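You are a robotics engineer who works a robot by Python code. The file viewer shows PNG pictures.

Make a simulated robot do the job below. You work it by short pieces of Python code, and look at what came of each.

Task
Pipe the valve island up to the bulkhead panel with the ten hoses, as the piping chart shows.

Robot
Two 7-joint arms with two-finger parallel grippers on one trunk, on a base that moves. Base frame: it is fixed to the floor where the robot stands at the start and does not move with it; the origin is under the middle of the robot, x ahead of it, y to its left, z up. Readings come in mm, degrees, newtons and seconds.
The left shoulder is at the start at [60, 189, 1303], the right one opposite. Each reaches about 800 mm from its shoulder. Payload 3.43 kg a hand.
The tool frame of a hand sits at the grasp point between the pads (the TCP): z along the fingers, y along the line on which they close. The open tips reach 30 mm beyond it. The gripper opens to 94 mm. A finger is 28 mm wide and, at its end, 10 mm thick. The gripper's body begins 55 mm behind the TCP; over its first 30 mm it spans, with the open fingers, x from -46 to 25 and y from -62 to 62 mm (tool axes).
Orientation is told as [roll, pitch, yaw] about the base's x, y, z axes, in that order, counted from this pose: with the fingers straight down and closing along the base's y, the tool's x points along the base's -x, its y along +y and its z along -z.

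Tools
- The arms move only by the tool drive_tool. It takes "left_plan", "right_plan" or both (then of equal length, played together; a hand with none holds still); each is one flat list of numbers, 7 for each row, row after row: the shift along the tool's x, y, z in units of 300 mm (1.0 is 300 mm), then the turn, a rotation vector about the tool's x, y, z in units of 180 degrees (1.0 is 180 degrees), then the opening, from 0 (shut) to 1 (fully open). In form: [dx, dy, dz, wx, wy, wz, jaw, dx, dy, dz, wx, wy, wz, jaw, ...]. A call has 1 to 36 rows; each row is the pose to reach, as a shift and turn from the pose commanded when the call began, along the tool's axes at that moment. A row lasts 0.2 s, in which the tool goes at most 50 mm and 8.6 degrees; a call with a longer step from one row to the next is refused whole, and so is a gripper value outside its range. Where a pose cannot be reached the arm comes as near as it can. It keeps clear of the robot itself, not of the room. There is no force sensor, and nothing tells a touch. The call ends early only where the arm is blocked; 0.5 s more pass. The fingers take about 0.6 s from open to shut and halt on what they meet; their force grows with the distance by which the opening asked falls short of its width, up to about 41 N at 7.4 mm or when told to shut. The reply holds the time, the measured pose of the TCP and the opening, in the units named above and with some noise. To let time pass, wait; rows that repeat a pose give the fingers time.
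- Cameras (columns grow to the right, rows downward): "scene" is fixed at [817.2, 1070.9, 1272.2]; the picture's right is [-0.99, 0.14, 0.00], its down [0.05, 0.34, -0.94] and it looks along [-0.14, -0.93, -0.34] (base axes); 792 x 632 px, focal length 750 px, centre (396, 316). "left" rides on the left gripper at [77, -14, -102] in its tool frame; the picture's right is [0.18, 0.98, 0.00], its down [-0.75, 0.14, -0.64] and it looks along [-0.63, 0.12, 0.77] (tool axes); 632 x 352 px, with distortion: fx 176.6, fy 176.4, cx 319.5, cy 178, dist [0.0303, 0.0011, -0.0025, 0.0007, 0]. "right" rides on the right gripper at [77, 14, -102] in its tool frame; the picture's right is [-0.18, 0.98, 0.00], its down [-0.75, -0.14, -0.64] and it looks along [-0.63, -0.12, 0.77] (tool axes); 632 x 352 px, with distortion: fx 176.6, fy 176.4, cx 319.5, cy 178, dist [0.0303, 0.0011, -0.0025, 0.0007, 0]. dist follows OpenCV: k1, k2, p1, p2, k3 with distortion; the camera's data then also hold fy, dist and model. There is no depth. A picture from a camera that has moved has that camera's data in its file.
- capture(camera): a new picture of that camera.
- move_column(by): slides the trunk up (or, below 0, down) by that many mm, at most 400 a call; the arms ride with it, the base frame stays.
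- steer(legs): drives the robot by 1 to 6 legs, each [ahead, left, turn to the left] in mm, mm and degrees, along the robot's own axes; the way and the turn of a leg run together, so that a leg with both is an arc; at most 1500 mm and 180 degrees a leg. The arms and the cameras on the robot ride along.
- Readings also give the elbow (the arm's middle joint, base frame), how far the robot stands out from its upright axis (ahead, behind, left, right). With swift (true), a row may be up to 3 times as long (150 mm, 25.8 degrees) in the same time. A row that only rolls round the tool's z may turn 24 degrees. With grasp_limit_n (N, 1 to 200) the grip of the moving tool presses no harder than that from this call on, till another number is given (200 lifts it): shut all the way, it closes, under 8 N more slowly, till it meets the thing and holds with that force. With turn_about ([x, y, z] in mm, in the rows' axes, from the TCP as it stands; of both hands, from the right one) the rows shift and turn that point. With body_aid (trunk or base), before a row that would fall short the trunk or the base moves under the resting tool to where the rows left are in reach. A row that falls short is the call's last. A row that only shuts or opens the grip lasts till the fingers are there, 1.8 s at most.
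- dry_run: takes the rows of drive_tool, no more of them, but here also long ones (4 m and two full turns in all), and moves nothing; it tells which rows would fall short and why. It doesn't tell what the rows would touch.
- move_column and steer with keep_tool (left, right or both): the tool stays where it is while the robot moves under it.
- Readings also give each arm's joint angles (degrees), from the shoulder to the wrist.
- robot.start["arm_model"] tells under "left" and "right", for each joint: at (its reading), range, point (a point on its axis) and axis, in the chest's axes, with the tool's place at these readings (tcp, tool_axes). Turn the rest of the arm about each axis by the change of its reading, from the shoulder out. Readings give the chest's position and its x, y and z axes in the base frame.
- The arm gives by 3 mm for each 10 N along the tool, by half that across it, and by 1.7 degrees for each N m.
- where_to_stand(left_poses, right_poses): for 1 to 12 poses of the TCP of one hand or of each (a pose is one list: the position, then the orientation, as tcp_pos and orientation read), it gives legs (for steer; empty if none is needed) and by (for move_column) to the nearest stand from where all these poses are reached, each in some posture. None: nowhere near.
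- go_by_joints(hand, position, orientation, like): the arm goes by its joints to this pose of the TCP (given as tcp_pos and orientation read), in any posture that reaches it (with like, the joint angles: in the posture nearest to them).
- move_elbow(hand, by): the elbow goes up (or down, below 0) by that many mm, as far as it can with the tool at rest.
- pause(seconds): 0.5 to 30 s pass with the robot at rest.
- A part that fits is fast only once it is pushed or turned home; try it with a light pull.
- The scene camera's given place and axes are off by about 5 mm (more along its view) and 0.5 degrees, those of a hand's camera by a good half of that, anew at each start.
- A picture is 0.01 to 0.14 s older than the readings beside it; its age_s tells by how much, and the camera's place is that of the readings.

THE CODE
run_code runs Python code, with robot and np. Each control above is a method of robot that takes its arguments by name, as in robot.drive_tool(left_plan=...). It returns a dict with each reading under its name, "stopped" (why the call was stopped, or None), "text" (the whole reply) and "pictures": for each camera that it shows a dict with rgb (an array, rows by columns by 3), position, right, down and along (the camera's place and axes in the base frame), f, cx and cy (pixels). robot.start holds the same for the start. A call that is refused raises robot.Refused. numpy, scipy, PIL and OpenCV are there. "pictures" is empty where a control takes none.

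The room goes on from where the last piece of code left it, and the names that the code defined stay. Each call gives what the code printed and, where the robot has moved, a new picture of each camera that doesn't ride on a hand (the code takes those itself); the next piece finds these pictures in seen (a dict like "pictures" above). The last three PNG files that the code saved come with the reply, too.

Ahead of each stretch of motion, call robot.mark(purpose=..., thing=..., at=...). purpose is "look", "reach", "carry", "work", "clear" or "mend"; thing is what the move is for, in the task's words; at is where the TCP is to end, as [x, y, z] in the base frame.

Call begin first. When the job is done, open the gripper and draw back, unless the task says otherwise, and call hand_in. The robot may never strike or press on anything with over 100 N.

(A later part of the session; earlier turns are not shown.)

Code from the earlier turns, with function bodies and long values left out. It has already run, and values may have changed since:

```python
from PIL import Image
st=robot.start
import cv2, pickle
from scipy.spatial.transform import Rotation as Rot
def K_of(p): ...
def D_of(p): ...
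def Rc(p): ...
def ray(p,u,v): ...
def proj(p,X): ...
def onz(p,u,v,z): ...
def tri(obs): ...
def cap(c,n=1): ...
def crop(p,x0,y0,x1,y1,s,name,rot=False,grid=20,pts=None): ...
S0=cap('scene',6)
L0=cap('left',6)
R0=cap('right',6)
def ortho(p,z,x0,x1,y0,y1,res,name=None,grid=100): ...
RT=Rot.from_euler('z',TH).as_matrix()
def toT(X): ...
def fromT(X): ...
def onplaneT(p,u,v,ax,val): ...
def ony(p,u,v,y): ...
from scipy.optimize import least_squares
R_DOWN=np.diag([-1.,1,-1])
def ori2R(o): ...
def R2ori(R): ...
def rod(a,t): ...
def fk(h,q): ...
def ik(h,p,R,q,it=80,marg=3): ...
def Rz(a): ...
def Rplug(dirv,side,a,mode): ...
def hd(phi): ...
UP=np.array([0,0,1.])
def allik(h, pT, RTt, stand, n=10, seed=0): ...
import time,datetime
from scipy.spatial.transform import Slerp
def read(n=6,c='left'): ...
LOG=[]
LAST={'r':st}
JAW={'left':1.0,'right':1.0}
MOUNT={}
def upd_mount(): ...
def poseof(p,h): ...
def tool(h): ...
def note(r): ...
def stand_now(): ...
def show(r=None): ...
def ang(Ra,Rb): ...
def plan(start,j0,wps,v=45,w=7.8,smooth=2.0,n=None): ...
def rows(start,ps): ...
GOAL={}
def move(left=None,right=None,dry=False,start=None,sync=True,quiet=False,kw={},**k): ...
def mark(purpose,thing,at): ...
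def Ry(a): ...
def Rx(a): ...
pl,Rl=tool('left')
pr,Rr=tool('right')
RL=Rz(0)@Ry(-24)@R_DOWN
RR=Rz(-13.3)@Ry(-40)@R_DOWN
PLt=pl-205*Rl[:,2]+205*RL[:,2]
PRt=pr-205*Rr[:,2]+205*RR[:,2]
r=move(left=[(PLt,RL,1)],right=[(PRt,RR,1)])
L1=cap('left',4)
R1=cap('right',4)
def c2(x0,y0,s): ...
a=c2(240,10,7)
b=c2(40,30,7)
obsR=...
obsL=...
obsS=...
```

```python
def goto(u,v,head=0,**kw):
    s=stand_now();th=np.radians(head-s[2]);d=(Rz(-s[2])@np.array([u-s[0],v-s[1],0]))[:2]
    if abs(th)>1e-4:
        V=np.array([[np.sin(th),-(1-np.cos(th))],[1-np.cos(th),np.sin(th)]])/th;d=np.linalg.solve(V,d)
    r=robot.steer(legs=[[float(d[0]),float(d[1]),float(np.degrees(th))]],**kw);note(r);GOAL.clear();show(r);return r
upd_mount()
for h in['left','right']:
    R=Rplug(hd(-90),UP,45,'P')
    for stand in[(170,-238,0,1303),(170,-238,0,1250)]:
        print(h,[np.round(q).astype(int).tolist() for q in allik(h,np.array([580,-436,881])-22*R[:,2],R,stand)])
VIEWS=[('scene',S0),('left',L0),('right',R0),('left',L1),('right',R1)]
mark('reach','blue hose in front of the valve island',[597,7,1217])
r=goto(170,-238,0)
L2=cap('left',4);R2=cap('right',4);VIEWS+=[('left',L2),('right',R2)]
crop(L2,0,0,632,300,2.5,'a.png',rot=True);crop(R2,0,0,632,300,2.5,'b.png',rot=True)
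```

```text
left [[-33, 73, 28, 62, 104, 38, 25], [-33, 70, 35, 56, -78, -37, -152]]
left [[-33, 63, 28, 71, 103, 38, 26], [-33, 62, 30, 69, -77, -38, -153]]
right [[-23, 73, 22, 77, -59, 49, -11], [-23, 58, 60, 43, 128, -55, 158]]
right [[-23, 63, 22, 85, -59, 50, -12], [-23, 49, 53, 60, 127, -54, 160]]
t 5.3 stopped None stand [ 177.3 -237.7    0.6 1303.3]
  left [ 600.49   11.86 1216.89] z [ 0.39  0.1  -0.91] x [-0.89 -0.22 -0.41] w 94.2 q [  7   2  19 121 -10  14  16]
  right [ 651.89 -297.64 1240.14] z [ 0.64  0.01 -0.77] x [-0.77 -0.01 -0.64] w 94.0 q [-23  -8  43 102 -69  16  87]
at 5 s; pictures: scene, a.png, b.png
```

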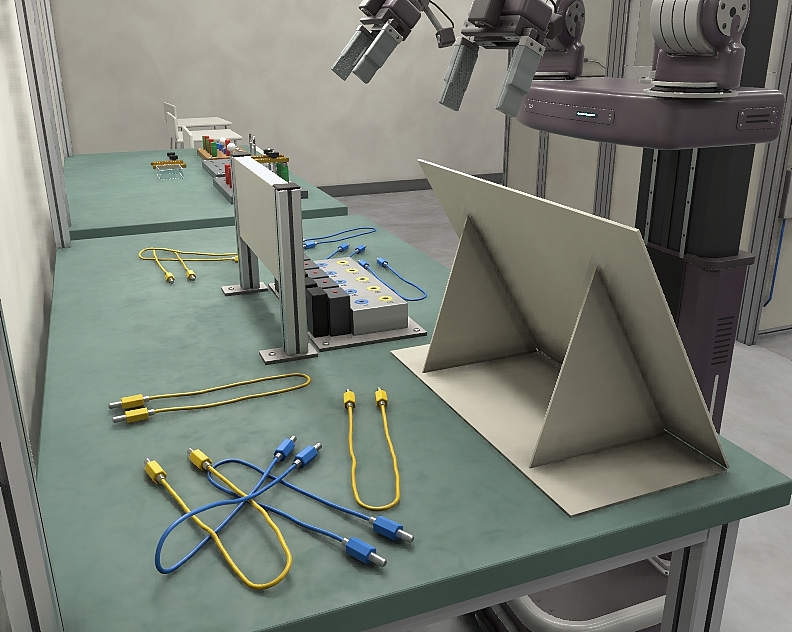

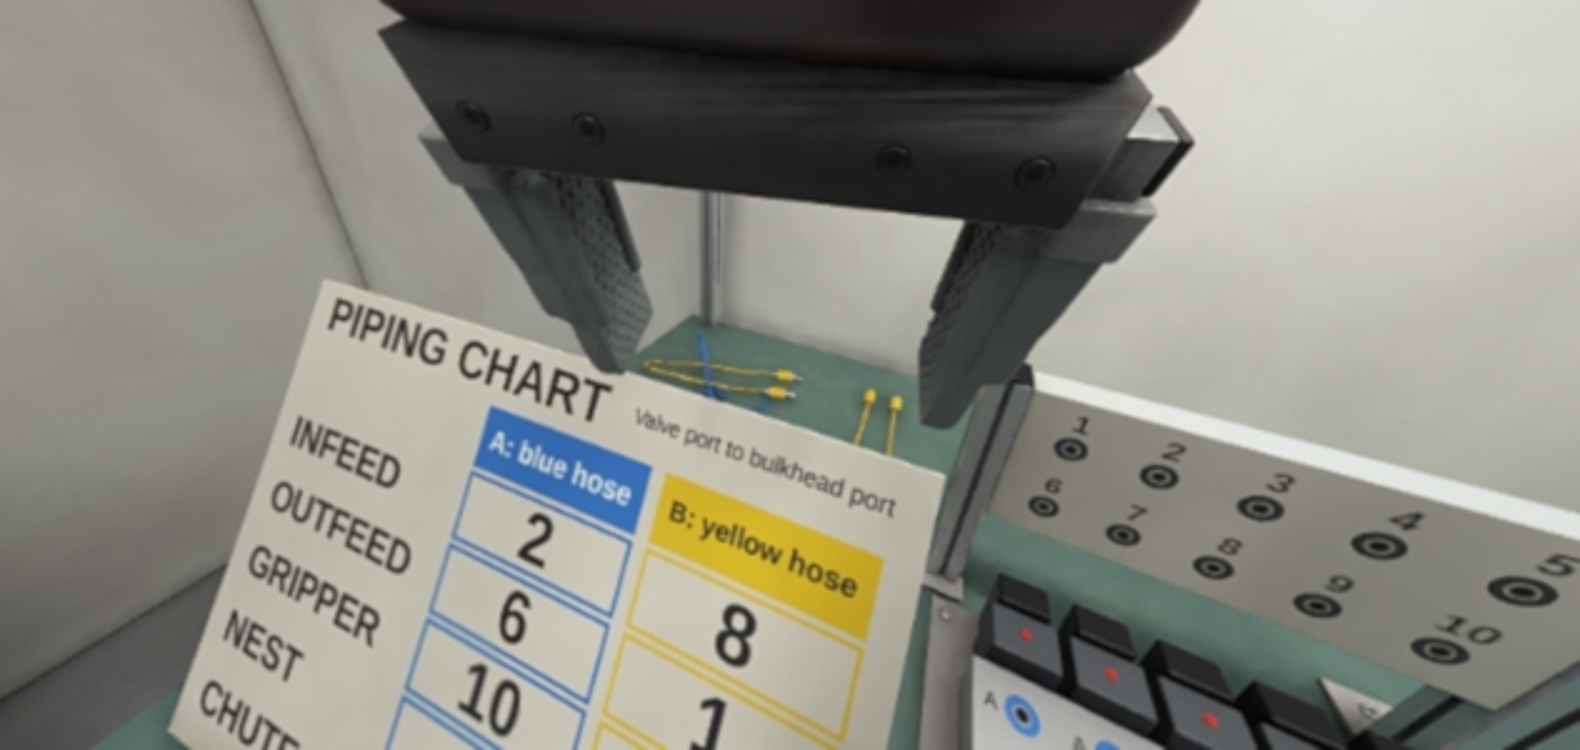

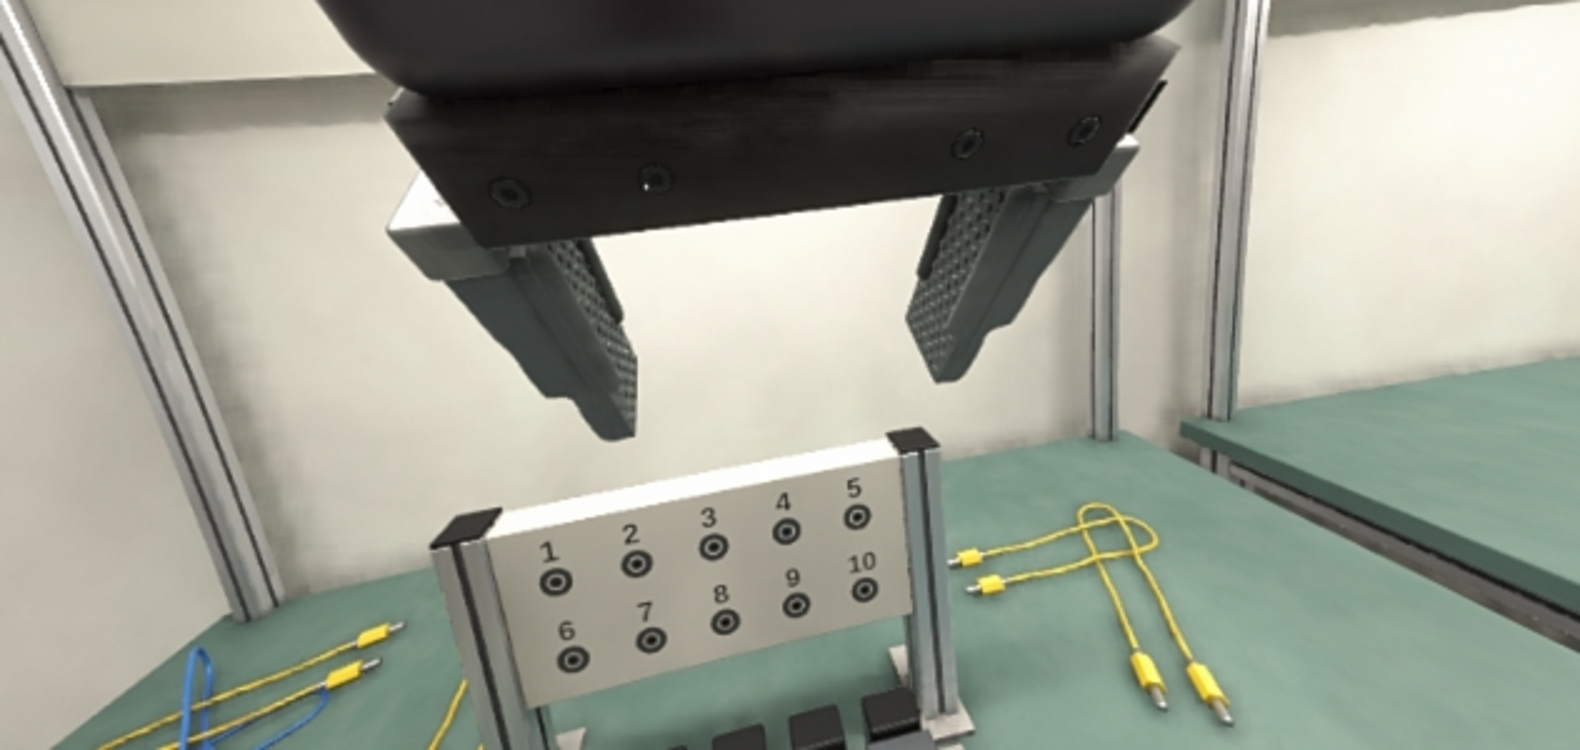

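```python
def projT(cam,X):
    C,R,p=cam;Xc=(np.atleast_2d(X)-C)@R
    z=np.maximum(Xc[:,2],1e-3);x=Xc[:,0]/z;y=Xc[:,1]/z;k1,k2,p1,p2,k3=D_of(p);r2=x*x+y*y;f=1+k1*r2+k2*r2*r2
    return np.c_[p['f']*(x*f+2*p1*x*y+p2*(r2+2*x*x))+p['cx'],p.get('fy',p['f'])*(y*f+p1*(r2+2*y*y)+2*p2*x*y)+p['cy']]
def rayT(cam,u,v):
    C,R,p=cam;q=cv2.undistortPointsIter(np.array([[[u,v]]],float),K_of(p),D_of(p),None,None,(3,50,1e-9))[0,0]
    d=R@np.array([q[0],q[1],1.]);return C,d/np.linalg.norm(d)
def hit(cam,u,v,ax,val):
    o,d=rayT(cam,u,v);return o+d*(val-o[ax])/d[ax]
def triT(obs):
    A=np.zeros((3,3));b=np.zeros(3);rs=[]
    for c,u,v in obs:
        o,d=rayT(c,u,v);M=np.eye(3)-np.outer(d,d);A+=M;b+=M@o;rs.append((o,M))
    X=np.linalg.solve(A,b); return X,[round(float(np.linalg.norm(M@(X-o))),1) for o,M in rs]
CERR={c:np.zeros(6) for c in['scene','left','right']}
def rv(w): return Rot.from_rotvec(np.radians(w)).as_matrix()
def camT(c,p,e=None,n=None):
    e=CERR[c] if e is None else e
    R=RT.T@Rc(p);C=toT(p['position'])+R@e[:3];R=R@rv(e[3:])
    if n is not None: C=C+n[:3];R=rv(n[3:])@R
    return C,R,p
G=np.array([705,-245,912.5,0,52,38, 810,-245,996,0,52,60.])
NAMES=[f'A{i}' for i in range(1,6)]+[f'B{i}' for i in range(1,6)]+[f'P{i}' for i in range(1,11)]
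def port(k,g=None):
    g=G if g is None else g;i=int(k[1:])
    if k[0]=='P': return g[6:9]+Rz(g[9])@np.array([0,-((i-1)%5-2)*g[10],g[11]*(i<=5)])
    return g[:3]+Rz(g[3])@np.array([-g[5]*(k[0]=='B'),-(i-3)*g[4],0])
def patch(cam,c,e1,e2,half,res):
    t=np.arange(-half,half+1e-6,res);A,B=np.meshgrid(t,t)
    uv=projT(cam,c+A.reshape(-1,1)*e1+B.reshape(-1,1)*e2).reshape(len(t),len(t),2).astype(np.float32)
    return cv2.remap(cam[2]['rgb'].astype(np.float32),uv[...,0],uv[...,1],cv2.INTER_CUBIC,borderMode=cv2.BORDER_CONSTANT),uv
def detect(cam,k,search=10,res=.4):
    c=port(k);e1=np.array([0,-1.,0]);e2=np.array([0,0,-1.]) if k[0]=='P' else np.array([-1.,0,0])
    n=np.array([-1.,0,0]) if k[0]=='P' else UP
    if (cam[0]-c)@n<20 or ((c-cam[0])@cam[1])[2]<20: return None
    H,Wd=cam[2]['rgb'].shape[:2];uv0=projT(cam,np.array([c+12*e1,c-12*e1,c+12*e2,c-12*e2]))
    if uv0.min()<1 or uv0[:,0].max()>Wd-2 or uv0[:,1].max()>H-2: return None
    im,uv=patch(cam,c,e1,e2,14+search,res)
    t=np.arange(-14,14+1e-6,res);rr=np.hypot(*np.meshgrid(t,t));sg=lambda x:1/(1+np.exp(-x/.6))
    if k[0]=='P': f=-im.mean(2);T=sg(RP[1]-rr)*(1-.6*sg(rr-RP[2])*sg(RP[0]-rr))
    else:
        f=(im[...,2]-im[...,0]) if k[0]=='A' else (im[...,0]+im[...,1])/2-im[...,2];T=sg(RV[1]-rr)*sg(rr-RV[0])
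    m=cv2.matchTemplate(f.astype(np.float32),T.astype(np.float32),cv2.TM_CCOEFF_NORMED,mask=(rr<13.5).astype(np.float32));m=np.nan_to_num(m,posinf=0,neginf=0)
    j,i=np.unravel_index(m.argmax(),m.shape)
    if min(i,j)==0 or max(i,j)==len(m)-1: return None
    di=.5*(m[j,i-1]-m[j,i+1])/(m[j,i-1]-2*m[j,i]+m[j,i+1]);dj=.5*(m[j-1,i]-m[j+1,i])/(m[j-1,i]-2*m[j,i]+m[j+1,i])
    X=c+e1*((i+di)*res-search)+e2*((j+dj)*res-search)
    return projT(cam,X)[0],float(m[j,i]),X-c
RP=[5.5,10,3.5];RV=[4.2,10.5]
ims=[]
for c,p,ks in [('right',R2,['P1','P2','P3','P7']),('left',L2,['P1','P2','P5','A1']),('right',R1,['A1','B1','B2','P1'])]:
    row=[]
    for k in ks:
        e2=np.array([0,0,-1.]) if k[0]=='P' else np.array([-1.,0,0])
        row.append(patch(camT(c,p),port(k),np.array([0,-1.,0]),e2,25,.2)[0])
    ims.append(np.hstack(row))
Image.fromarray(np.vstack(ims).clip(0,255).astype(np.uint8)).save('a.png')
for c,p in VIEWS:
    cam=camT(c,p);o={k:detect(cam,k,12) for k in NAMES}
    print(c,{k:(round(v[1],2),np.round(v[2],1).tolist()) for k,v in o.items() if v and v[1]>.7})
```

```text
scene {'A1': (0.83, [-2.9, -3.3, 0.0]), 'A2': (0.75, [-3.7, -4.5, 0.0]), 'A3': (0.74, [-3.7, -5.0, 0.0]), 'A4': (0.72, [-3.5, -6.4, 0.0]), 'A5': (0.7, [-3.5, -7.4, 0.0]), 'B1': (0.85, [-3.2, -4.1, 0.0]), 'B2': (0.81, [-3.2, -4.8, 0.0]), 'B3': (0.75, [-3.3, -6.0, 0.0]), 'B4': (0.79, [-3.1, -6.8, 0.0]), 'B5': (0.74, [-2.9, -7.7, 0.0])}
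left {'P5': (0.91, [0.0, 8.9, 1.9])}
right {'B4': (0.7, [-3.0, -4.1, 0.0])}
left {'A1': (0.78, [1.8, 2.1, 0.0]), 'A2': (0.81, [2.6, 3.1, 0.0]), 'A3': (0.8, [3.5, 3.7, 0.0]), 'A4': (0.8, [3.9, 4.4, 0.0]), 'A5': (0.79, [4.4, 5.2, 0.0]), 'B1': (0.88, [2.4, 2.2, 0.0]), 'B2': (0.86, [3.0, 2.7, 0.0]), 'B3': (0.85, [3.6, 3.3, 0.0]), 'B4': (0.84, [4.1, 4.1, 0.0]), 'B5': (0.82, [4.8, 4.8, 0.0]), 'P2': (0.95, [0.0, 3.9, -1.3]), 'P3': (0.96, [0.0, 5.0, -0.9]), 'P4': (0.96, [0.0, 6.2, -0.9]), 'P5': (0.96, [0.0, 7.4, -0.5]), 'P7': (0.96, [0.0, 4.0, -0.8]), 'P8': (0.92, [0.0, 5.1, -0.6]), 'P9': (0.94, [0.0, 6.4, 0.0]), 'P10': (0.96, [0.0, 7.6, 0.1])}
right {'A1': (0.94, [-6.2, -4.8, 0.0]), 'A2': (0.93, [-6.0, -4.0, 0.0]), 'A3': (0.91, [-5.6, -3.3, 0.0]), 'A4': (0.85, [-5.5, -2.8, 0.0]), 'A5': (0.84, [-4.8, -2.2, 0.0]), 'B1': (0.97, [-5.4, -4.9, 0.0]), 'B2': (0.96, [-5.1, -4.1, 0.0]), 'B3': (0.96, [-5.0, -3.5, 0.0]), 'B4': (0.94, [-4.6, -2.8, 0.0]), 'B5': (0.91, [-4.2, -2.2, 0.0]), 'P1': (0.97, [0.0, -4.5, -6.5]), 'P2': (0.97, [0.0, -4.9, -6.3]), 'P3': (0.96, [0.0, -5.0, -6.2]), 'P4': (0.97, [0.0, -5.4, -6.0]), 'P5': (0.97, [0.0, -5.6, -6.0]), 'P6': (0.96, [0.0, -4.7, -7.0]), 'P7': (0.97, [0.0, -4.9, -6.6]), 'P8': (0.95, [0.0, -5.3, -6.5]), 'P9': (0.96, [0.0, -5.5, -6.3]), 'P10': (0.95, [0.0, -5.7, -6.2])}
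left {'A1': (0.96, [2.5, 0.0, 0.0]), 'P1': (0.98, [0.0, 1.1, -1.1]), 'P2': (0.97, [0.0, 1.7, -0.6]), 'P3': (0.98, [0.0, 2.7, -0.0]), 'P4': (0.98, [0.0, 4.0, 0.3]), 'P6': (0.98, [0.0, 1.2, -0.7]), 'P7': (0.98, [0.0, 1.9, -0.0]), 'P8': (0.98, [0.0, 2.8, 0.5]), 'P9': (0.98, [0.0, 4.1, 1.2]), 'P10': (0.98, [0.0, 5.6, 1.7])}
right {'P1': (0.95, [0.0, -3.7, -6.0]), 'P2': (0.95, [0.0, -4.2, -5.7]), 'P3': (0.94, [0.0, -4.5, -5.4]), 'P4': (0.96, [0.0, -4.6, -5.0]), 'P5': (0.95, [0.0, -4.8, -4.8]), 'P6': (0.96, [0.0, -4.0, -6.1]), 'P7': (0.97, [0.0, -4.3, -5.9]), 'P8': (0.97, [0.0, -4.6, -5.4]), 'P9': (0.96, [0.0, -4.7, -5.1]), 'P10': (0.97, [0.0, -4.8, -4.8])}
at 5 s; pictures: a.png
```

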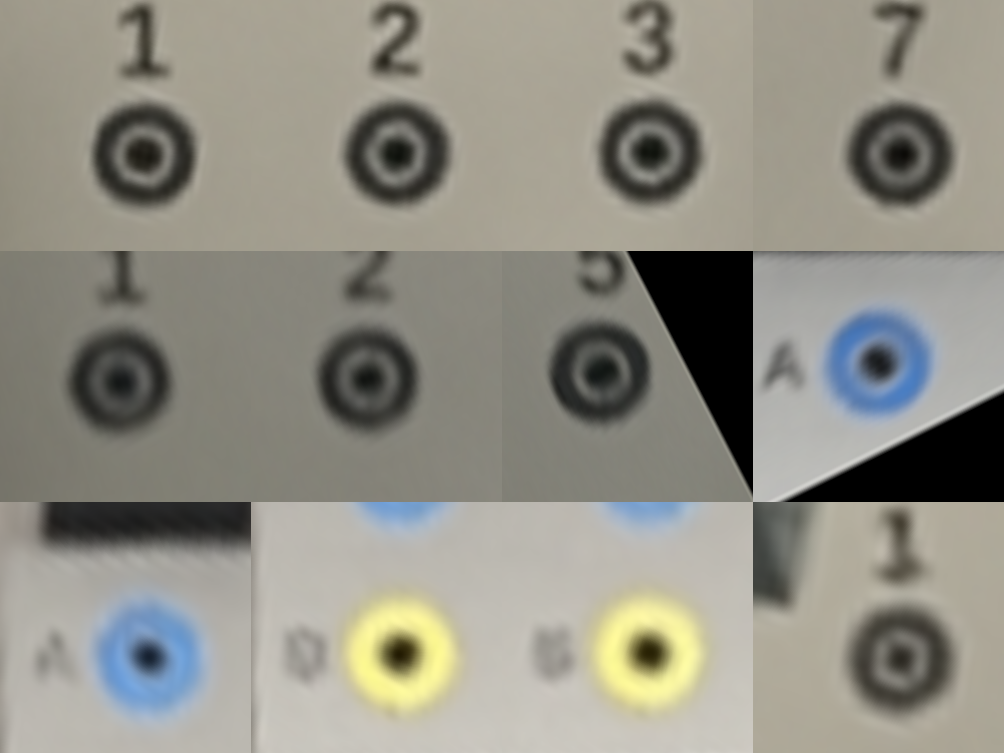

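```python
OBS=[]  # dict(c,p,obs{k:uv},n)
def addview(c,p,search=5,thr=.78,n=None,skip=()):
    cam=camT(c,p,n=n);o={}
    for k in NAMES:
        if k in skip: continue
        d=detect(cam,k,search)
        if d and d[1]>(thr if c!='scene' else .68): o[k]=d[0]
    if o: OBS.append(dict(c=c,p=p,obs=o,n=np.zeros(6)))
    return list(o)
for c,p in VIEWS: print(c,addview(c,p,12))
SIGN=np.array([.7,.7,.7,.1,.1,.1])
EXTRA=[]
def bundle(verbose=True,idx=None):
    global G
    cs=['scene','left','right'];O=OBS if idx is None else [OBS[i] for i in idx]
    def res(x,split=False):
        g=x[:12];out=[];P={k:port(k,g) for k in NAMES};per=[]
        for i,c in enumerate(cs):
            e=x[12+6*i:18+6*i];out.append(e/(np.array([4,4,7,.4,.4,.4]) if c=='scene' else np.array([2,2,3,.25,.25,.25])))
        for j,o in enumerate(O):
            n=x[30+6*j:36+6*j];i=cs.index(o['c'])
            cam=camT(o['c'],o['p'],x[12+6*i:18+6*i],n)
            d=projT(cam,np.array([P[k] for k in o['obs']]))-np.array(list(o['obs'].values()))
            per.append(d);d=d.ravel()/.12;out.append(np.sign(d)*np.sqrt(2*4*(np.sqrt(1+d*d/4)-1)));out.append(n/SIGN*(100 if o['c']=='scene' else 1))
        for f in EXTRA: out.append(f(x))
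        return per if split else np.concatenate(out)
    x0=np.r_[G,np.concatenate([CERR[c] for c in cs]),np.concatenate([o['n'] for o in O])]
    s=least_squares(res,x0,method='lm');x=s.x;G=x[:12]
    sd=np.sqrt(np.diag(np.linalg.inv(s.jac.T@s.jac)))
    for i,c in enumerate(cs): CERR[c]=x[12+6*i:18+6*i]
    for j,o in enumerate(O): o['n']=x[30+6*j:36+6*j]
    print('G',G,'\nsd',sd[:12])
    for i,c in enumerate(cs): print(c,CERR[c],'sd',sd[12+6*i:18+6*i])
    if verbose:
        for o,d in zip(O,res(x,True)): print(' ',o['c'],len(d),'rms',np.sqrt((d**2).mean()).round(2),'n',o['n'])
bundle()
OBS.clear()
for c,p in VIEWS: print(c,addview(c,p,5))
bundle()
```

```text
scene ['A1', 'A2', 'A3', 'A4', 'A5', 'B1', 'B2', 'B3', 'B4', 'B5']
left ['P5']
right []
left ['A2', 'A3', 'A4', 'A5', 'B1', 'B2', 'B3', 'B4', 'B5', 'P2', 'P3', 'P4', 'P5', 'P7', 'P8', 'P9', 'P10']
right ['A1', 'A2', 'A3', 'A4', 'A5', 'B1', 'B2', 'B3', 'B4', 'B5', 'P1', 'P2', 'P3', 'P4', 'P5', 'P6', 'P7', 'P8', 'P9', 'P10']
left ['A1', 'P1', 'P2', 'P3', 'P4', 'P6', 'P7', 'P8', 'P9', 'P10']
right ['P1', 'P2', 'P3', 'P4', 'P5', 'P6', 'P7', 'P8', 'P9', 'P10']
G [ 708.87 -248.15  907.77    0.56   52.05   37.81  812.22 -247.44  991.13    0.57   52.1    60.08] 
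sd [1.98 1.78 1.9  0.13 0.2  0.15 2.05 1.79 1.8  0.15 0.2  0.24]
scene [-2.13 -2.17 -6.14 -0.39 -0.17 -0.08] sd [2.7  2.4  4.61 0.09 0.15 0.16]
left [-0.2  -1.77  0.76  0.17 -0.31  0.06] sd [1.42 1.47 1.72 0.1  0.13 0.1 ]
right [0.7  0.73 2.86 0.05 0.27 0.04] sd [1.67 1.53 1.79 0.13 0.15 0.09]
  scene 10 rms 0.1 n [ 0.  0.  0.  0. -0.  0.]
  left 1 rms 0.02 n [-0.22 -0.11 -0.24  0.03  0.06 -0.06]
  left 17 rms 0.04 n [ 0.1  -0.1   0.14 -0.07 -0.02  0.01]
  right 20 rms 0.03 n [ 0.15 -0.05  0.04 -0.01 -0.03  0.03]
  left 10 rms 0.03 n [-0.12  0.18 -0.05  0.02 -0.02 -0.01]
  right 10 rms 0.02 n [0.02 0.07 0.02 0.01 0.03 0.01]
scene ['A1', 'A2', 'A3', 'A4', 'A5', 'B1', 'B2', 'B3', 'B4', 'B5']
left ['P5']
right []
left ['A1', 'A2', 'A3', 'A4', 'A5', 'B1', 'B2', 'B3', 'B4', 'B5', 'P2', 'P3', 'P4', 'P5', 'P7', 'P8', 'P9', 'P10']
right ['A1', 'A2', 'A3', 'A4', 'A5', 'B1', 'B2', 'B3', 'B4', 'B5', 'P1', 'P2', 'P3', 'P4', 'P5', 'P6', 'P7', 'P8', 'P9', 'P10']
left ['A1', 'P1', 'P2', 'P3', 'P4', 'P5', 'P6', 'P7', 'P8', 'P9', 'P10']
right ['P1', 'P2', 'P3', 'P4', 'P5', 'P6', 'P7', 'P8', 'P9', 'P10']
G [ 708.95 -248.12  907.73    0.57   52.04   37.82  812.3  -247.41  991.13    0.58   52.1    60.08] 
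sd [1.93 1.77 1.89 0.13 0.2  0.15 2.02 1.79 1.79 0.15 0.2  0.24]
scene [-1.87 -2.3  -6.33 -0.4  -0.19 -0.06] sd [2.69 2.39 4.59 0.09 0.15 0.16]
left [-0.1  -1.71  0.82  0.17 -0.32  0.06] sd [1.41 1.47 1.71 0.1  0.13 0.1 ]
right [0.63 0.66 2.88 0.04 0.29 0.04] sd [1.67 1.52 1.78 0.13 0.15 0.09]
  scene 10 rms 0.09 n [ 0.  0.  0.  0. -0.  0.]
  left 1 rms 0.02 n [-0.22 -0.1  -0.25  0.03  0.06 -0.06]
  left 18 rms 0.07 n [ 0.15 -0.05  0.17 -0.06 -0.02  0.  ]
  right 20 rms 0.03 n [ 0.14 -0.07  0.01 -0.01 -0.03  0.03]
  left 11 rms 0.03 n [-0.16  0.13 -0.08  0.01 -0.03 -0.01]
  right 10 rms 0.02 n [0.02 0.08 0.05 0.01 0.03 0.01]
at 5 s; pictures: none, as the robot has not moved
```

```python
upd_mount();print({h:(MOUNT[h][0],Rot.from_matrix(MOUNT[h][1]).as_euler('xyz',degrees=True),MOUNT[h][3]) for h in MOUNT})
def nominal():
    for h,s in(('left',-1),('right',1)):
        MOUNT[h]=(np.array([77.3,14.2*s,-102.]),Rot.from_euler('xyz',[-39.9,0,90+10.6*s],degrees=True).as_matrix())
nominal()
def camTool(h,p,e=None):
    e=CERR[h] if e is None else e;t,R=MOUNT[h][:2];return t+R@e[:3],R@rv(e[3:]),p
for h,p,nm in(('right',R2,'a.png'),('left',L1,'b.png')):
    cam=camTool(h,p);pts=[]
    for y in(-47,47):
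        for x in(-14,-12,0,12,14): pts.append([x,y,30])
        for x in(-14,14): pts+= [[x,y,0],[x,y+10*np.sign(y),30]]
    for y in np.arange(-50,51,25): pts.append([25,y,-55])
    crop(p,210,110,430,240,7,nm,pts=projT(cam,np.array(pts,float)),grid=10)
```

```text
{'left': (array([  77.51,  -14.28, -102.44]), array([-39.94,   0.01,  79.43]), array([0.55, 0.6 , 0.54])), 'right': (array([  77.52,   14.16, -102.31]), array([-39.89,  -0.01, 100.71]), array([0.29, 0.9 , 0.81]))}
at 5 s; pictures: a.png, b.png
```

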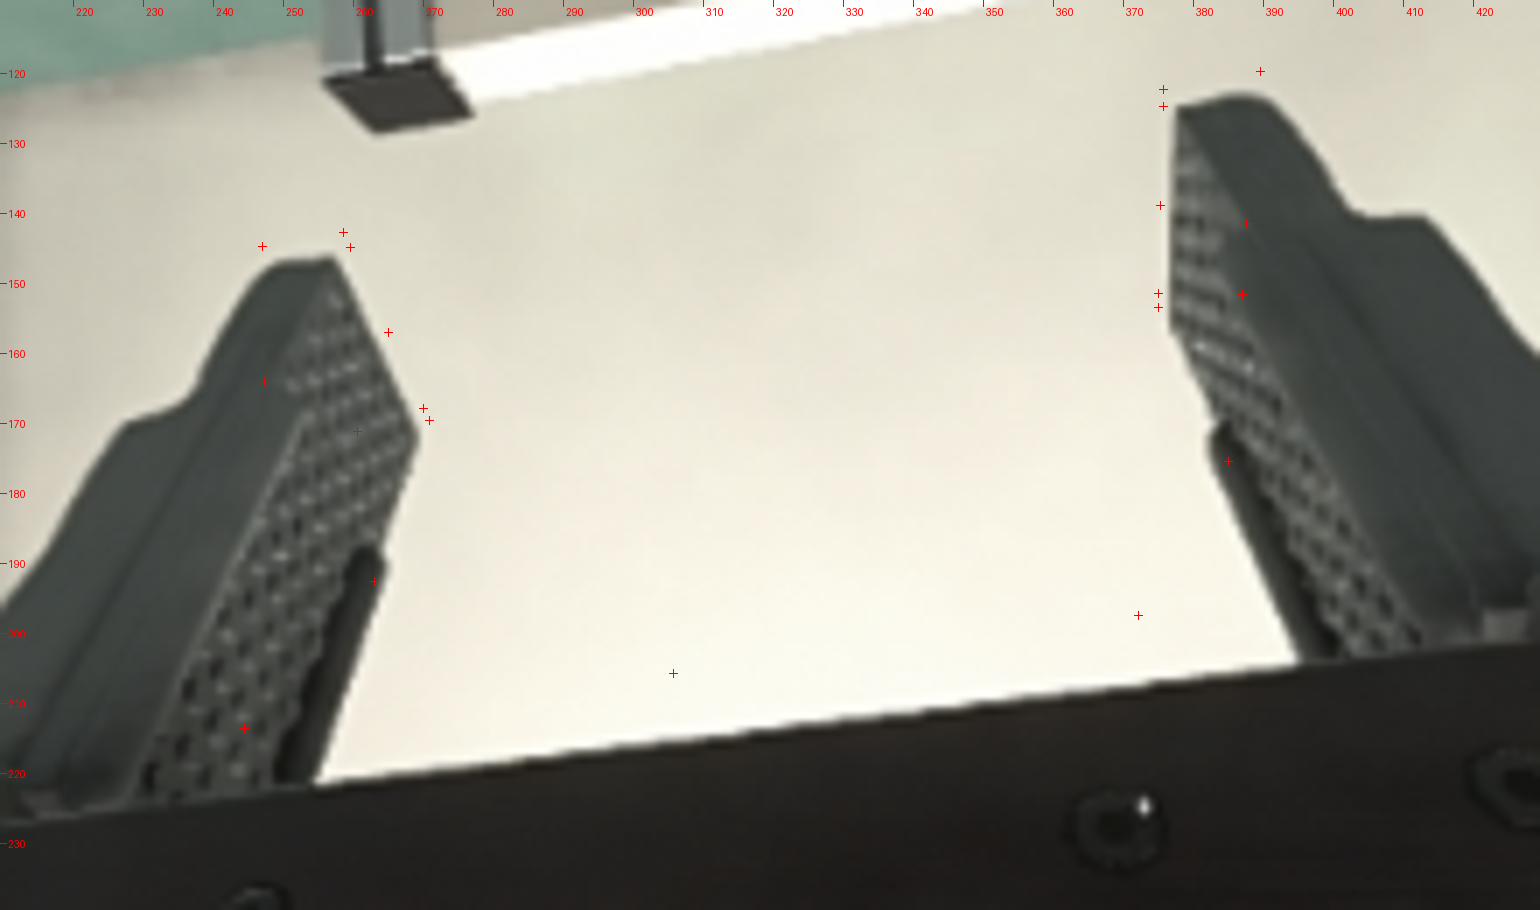

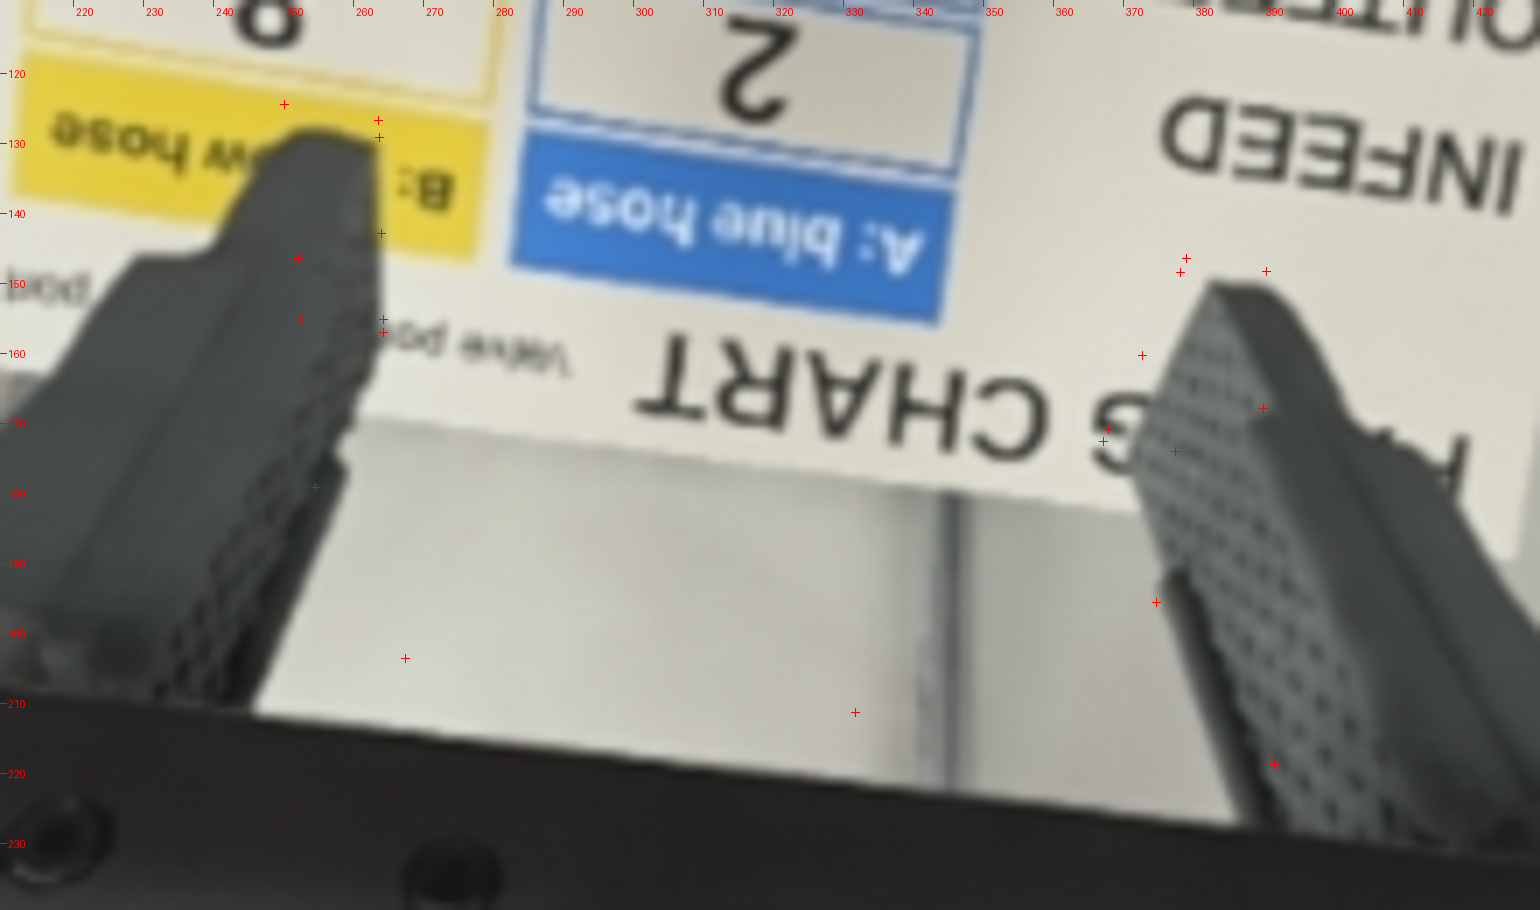

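```python
def zoomrow(p,pts,half,s,gain=1):
    ims=[]
    for u,v in pts:
        t=(np.arange(2*half*s)+.5)/s-half;U,V=np.meshgrid(u+t,v+t)
        im=cv2.remap(p['rgb'].astype(np.float32),U.astype(np.float32),V.astype(np.float32),cv2.INTER_CUBIC)*gain
        im[half*s-1:half*s+1,half*s-6:half*s+6]=(255,0,0);im[half*s-6:half*s+6,half*s-1:half*s+1]=(255,0,0);ims.append(im)
    return np.hstack(ims).clip(0,255).astype(np.uint8)
SCR={'right':[(197.7,246.7),(243.8,241.2),(368.4,228.2),(427.2,222.2)],'left':[(217.6,230),(274,235.3),(396.1,247.8),(441.6,252.6)]}
TIP={'right':[c2(210,110,7)(*q) for q in[(335,256),(419,436),(1177,104),(1170,328)]],'left':[c2(210,110,7)(*q) for q in[(377,144),(383,343),(1212,280),(1127,458)]]}
Image.fromarray(np.vstack([zoomrow(R0,SCR['right'],12,14,2.5),zoomrow(L0,SCR['left'],12,14,2.5)])).save('a.png')
Image.fromarray(np.vstack([zoomrow(R2,TIP['right'],12,14),zoomrow(L1,TIP['left'],12,14),zoomrow(L2,TIP['left'],12,14)])).save('b.png')
```

```text
at 5 s; pictures: a.png, b.png
```

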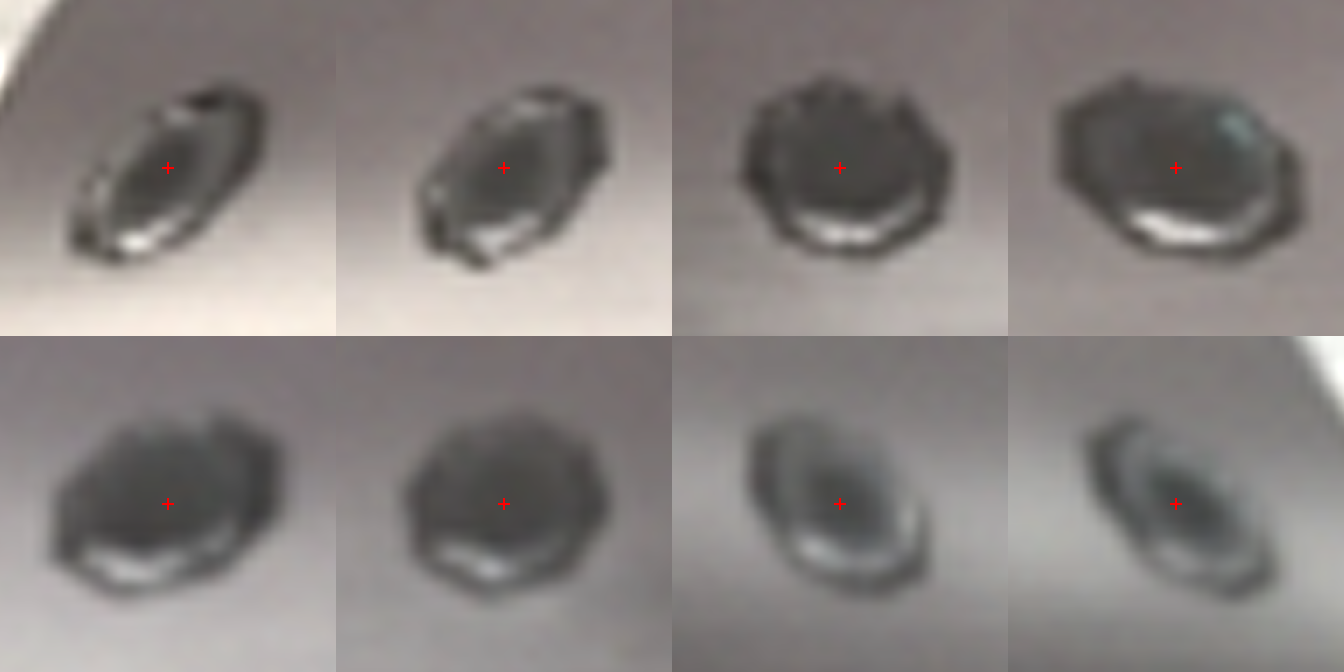

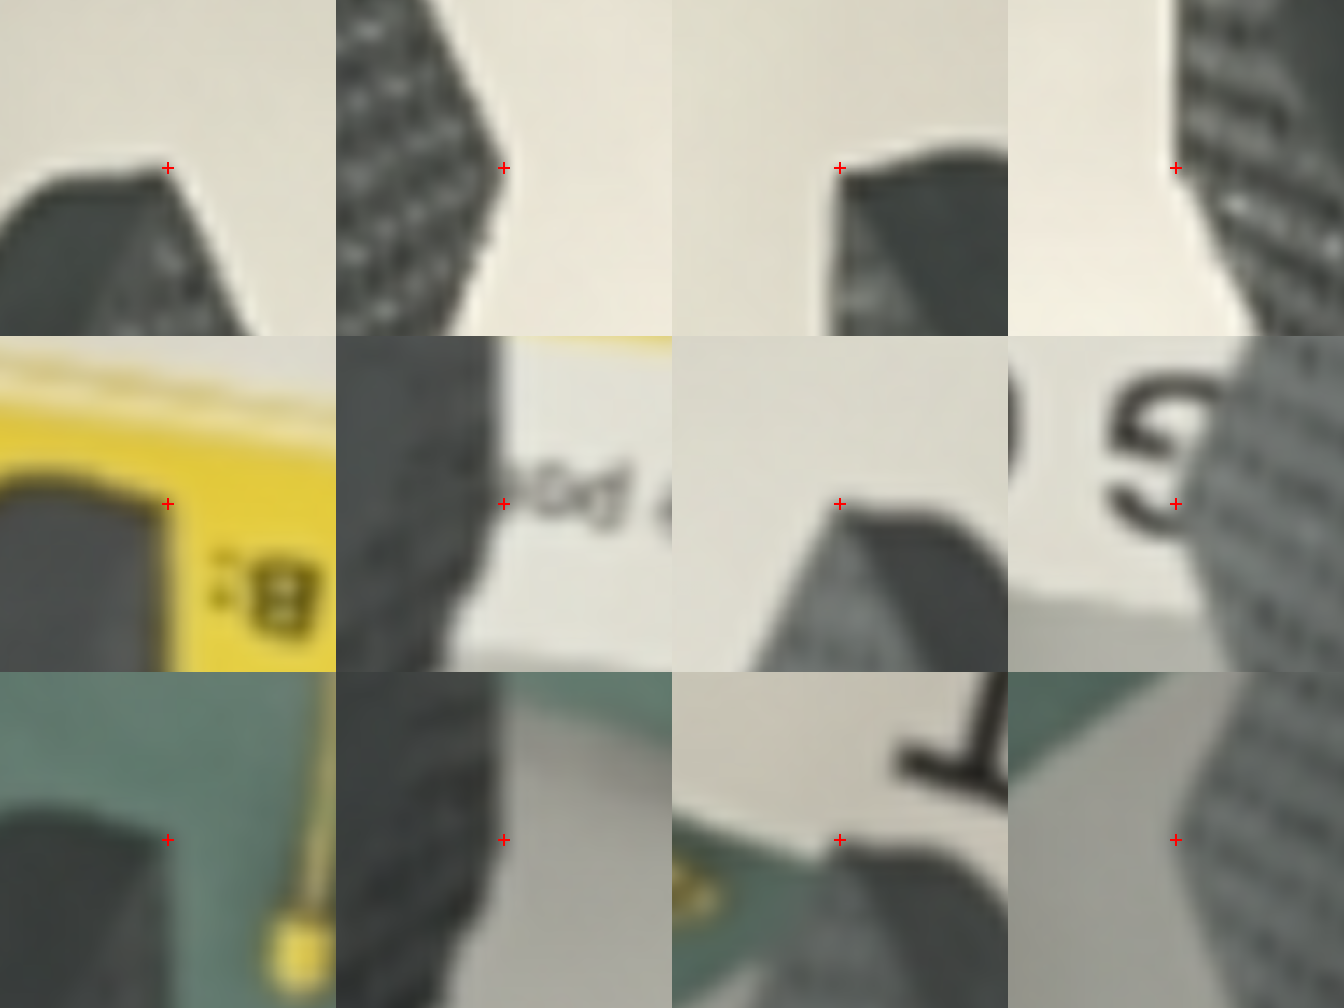

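```python
for h,s in(('left',-1),('right',1)):
    MOUNT[h]=(np.array([77.4,14.2*s,-102.3]),Rot.from_euler('xyz',[-39.92,0,90+10.64*s],degrees=True).as_matrix())
SCR={'right':[(197.7,247.1),(244.4,241.8),(368.9,228.3),(427.6,222.3)],'left':[(217.6,230.2),(274.2,235.3),(396.1,248),(441.9,252.9)]}
XG=np.array([13,-13,29,47.05, 25,-62,-43,-23,23,43.])
def bundle(verbose=True,idx=None):
    global G,XG
    cs=['scene','left','right'];O=OBS if idx is None else [OBS[i] for i in idx];nb=40
    def grip(x):
        xa,xb,zt,yy,xs,zs=x[30:36];ys=x[36:40];out=[]
        for i,h in((1,'left'),(2,'right')):
            cam=camTool(h,L0,x[12+6*i:18+6*i])
            out.append((projT(cam,np.array([[xa,-yy,zt],[xb,-yy,zt],[xa,yy,zt],[xb,yy,zt]]))-np.array(TIP[h])).ravel()/.4)
            out.append((projT(cam,np.array([[xs,y,zs] for y in ys]))-np.array(SCR[h])).ravel()/.3)
        out.append(np.array([(xa+xb)/.4,(zt-29.5)/1.5,(yy-47.05)/.3,(xs-25)/2,(ys[0]+ys[3])/.3,(ys[1]+ys[2])/.3]))
        return np.concatenate(out)
    def res(x,split=False):
        g=x[:12];out=[];P={k:port(k,g) for k in NAMES};per=[]
        for i,c in enumerate(cs):
            e=x[12+6*i:18+6*i];out.append(e/(np.array([4,4,7,.4,.4,.4]) if c=='scene' else np.array([2,2,3,.25,.25,.25])))
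        out.append(grip(x));out.append(np.array([g[3]-g[9],g[4]-52,g[10]-52,g[5]-38,g[11]-60])/np.array([.05,.1,.1,.1,.1]))
        for j,o in enumerate(O):
            n=x[nb+6*j:nb+6+6*j];i=cs.index(o['c'])
            cam=camT(o['c'],o['p'],x[12+6*i:18+6*i],n)
            d=projT(cam,np.array([P[k] for k in o['obs']]))-np.array(list(o['obs'].values()))
            per.append(d);d=d.ravel()/.1;out.append(np.sign(d)*np.sqrt(2*4*(np.sqrt(1+d*d/4)-1)));out.append(n/SIGN*(100 if o['c']=='scene' else 1))
        return per if split else np.concatenate(out)
    x0=np.r_[G,np.concatenate([CERR[c] for c in cs]),XG,np.concatenate([o['n'] for o in O])]
    s=least_squares(res,x0,method='lm');x=s.x;G=x[:12];XG=x[30:40]
    sd=np.sqrt(np.diag(np.linalg.inv(s.jac.T@s.jac)))
    for i,c in enumerate(cs): CERR[c]=x[12+6*i:18+6*i]
    for j,o in enumerate(O): o['n']=x[nb+6*j:nb+6+6*j]
    print('G',G,'\nsd',sd[:12]);print('XG',XG,'grip res',np.sqrt((grip(x)**2).mean()).round(2))
    for i,c in enumerate(cs): print(c,CERR[c],'sd',sd[12+6*i:18+6*i])
    if verbose:
        for o,d in zip(O,res(x,True)): print(' ',o['c'],len(d),'rms',np.sqrt((d**2).mean()).round(2),'n',o['n'])
bundle()
crop(R1,140,0,290,110,9,'a.png',grid=10);crop(S0,290,215,440,310,9,'b.png',grid=10);crop(R2,100,0,260,110,9,'c.png',grid=10)
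```

```text
G [ 710.17 -248.92  906.16    0.54   52.01   37.89  813.1  -248.14  989.67    0.53   52.01   60.  ] 
sd [1.03 0.54 1.07 0.09 0.07 0.07 1.02 0.59 1.05 0.09 0.06 0.08]
XG [ 13.48 -13.43  27.43  47.25  23.99 -65.4  -38.72 -21.25  21.26  38.72] grip res 0.7
scene [-4.42 -1.97 -7.63 -0.46 -0.13 -0.03] sd [2.19 1.81 3.37 0.08 0.11 0.13]
left [-1.54 -3.11  3.1   0.12 -0.34  0.11] sd [0.23 0.71 0.96 0.08 0.08 0.06]
right [ 0.77 -0.44  4.55  0.08  0.22  0.01] sd [0.26 0.69 0.95 0.09 0.1  0.06]
  scene 10 rms 0.09 n [ 0. -0.  0.  0. -0.  0.]
  left 1 rms 0.0 n [ 0.01  0.07 -0.13  0.03  0.02  0.01]
  left 18 rms 0.07 n [-0.02  0.21  0.32 -0.1  -0.01  0.01]
  right 20 rms 0.03 n [ 0.37 -0.32 -0.17 -0.   -0.05  0.04]
  left 11 rms 0.03 n [-0.55  0.22  0.06 -0.04 -0.01 -0.03]
  right 10 rms 0.02 n [ 0.06 -0.17 -0.15  0.02  0.05 -0.02]
at 5 s; pictures: a.png, b.png, c.png
```

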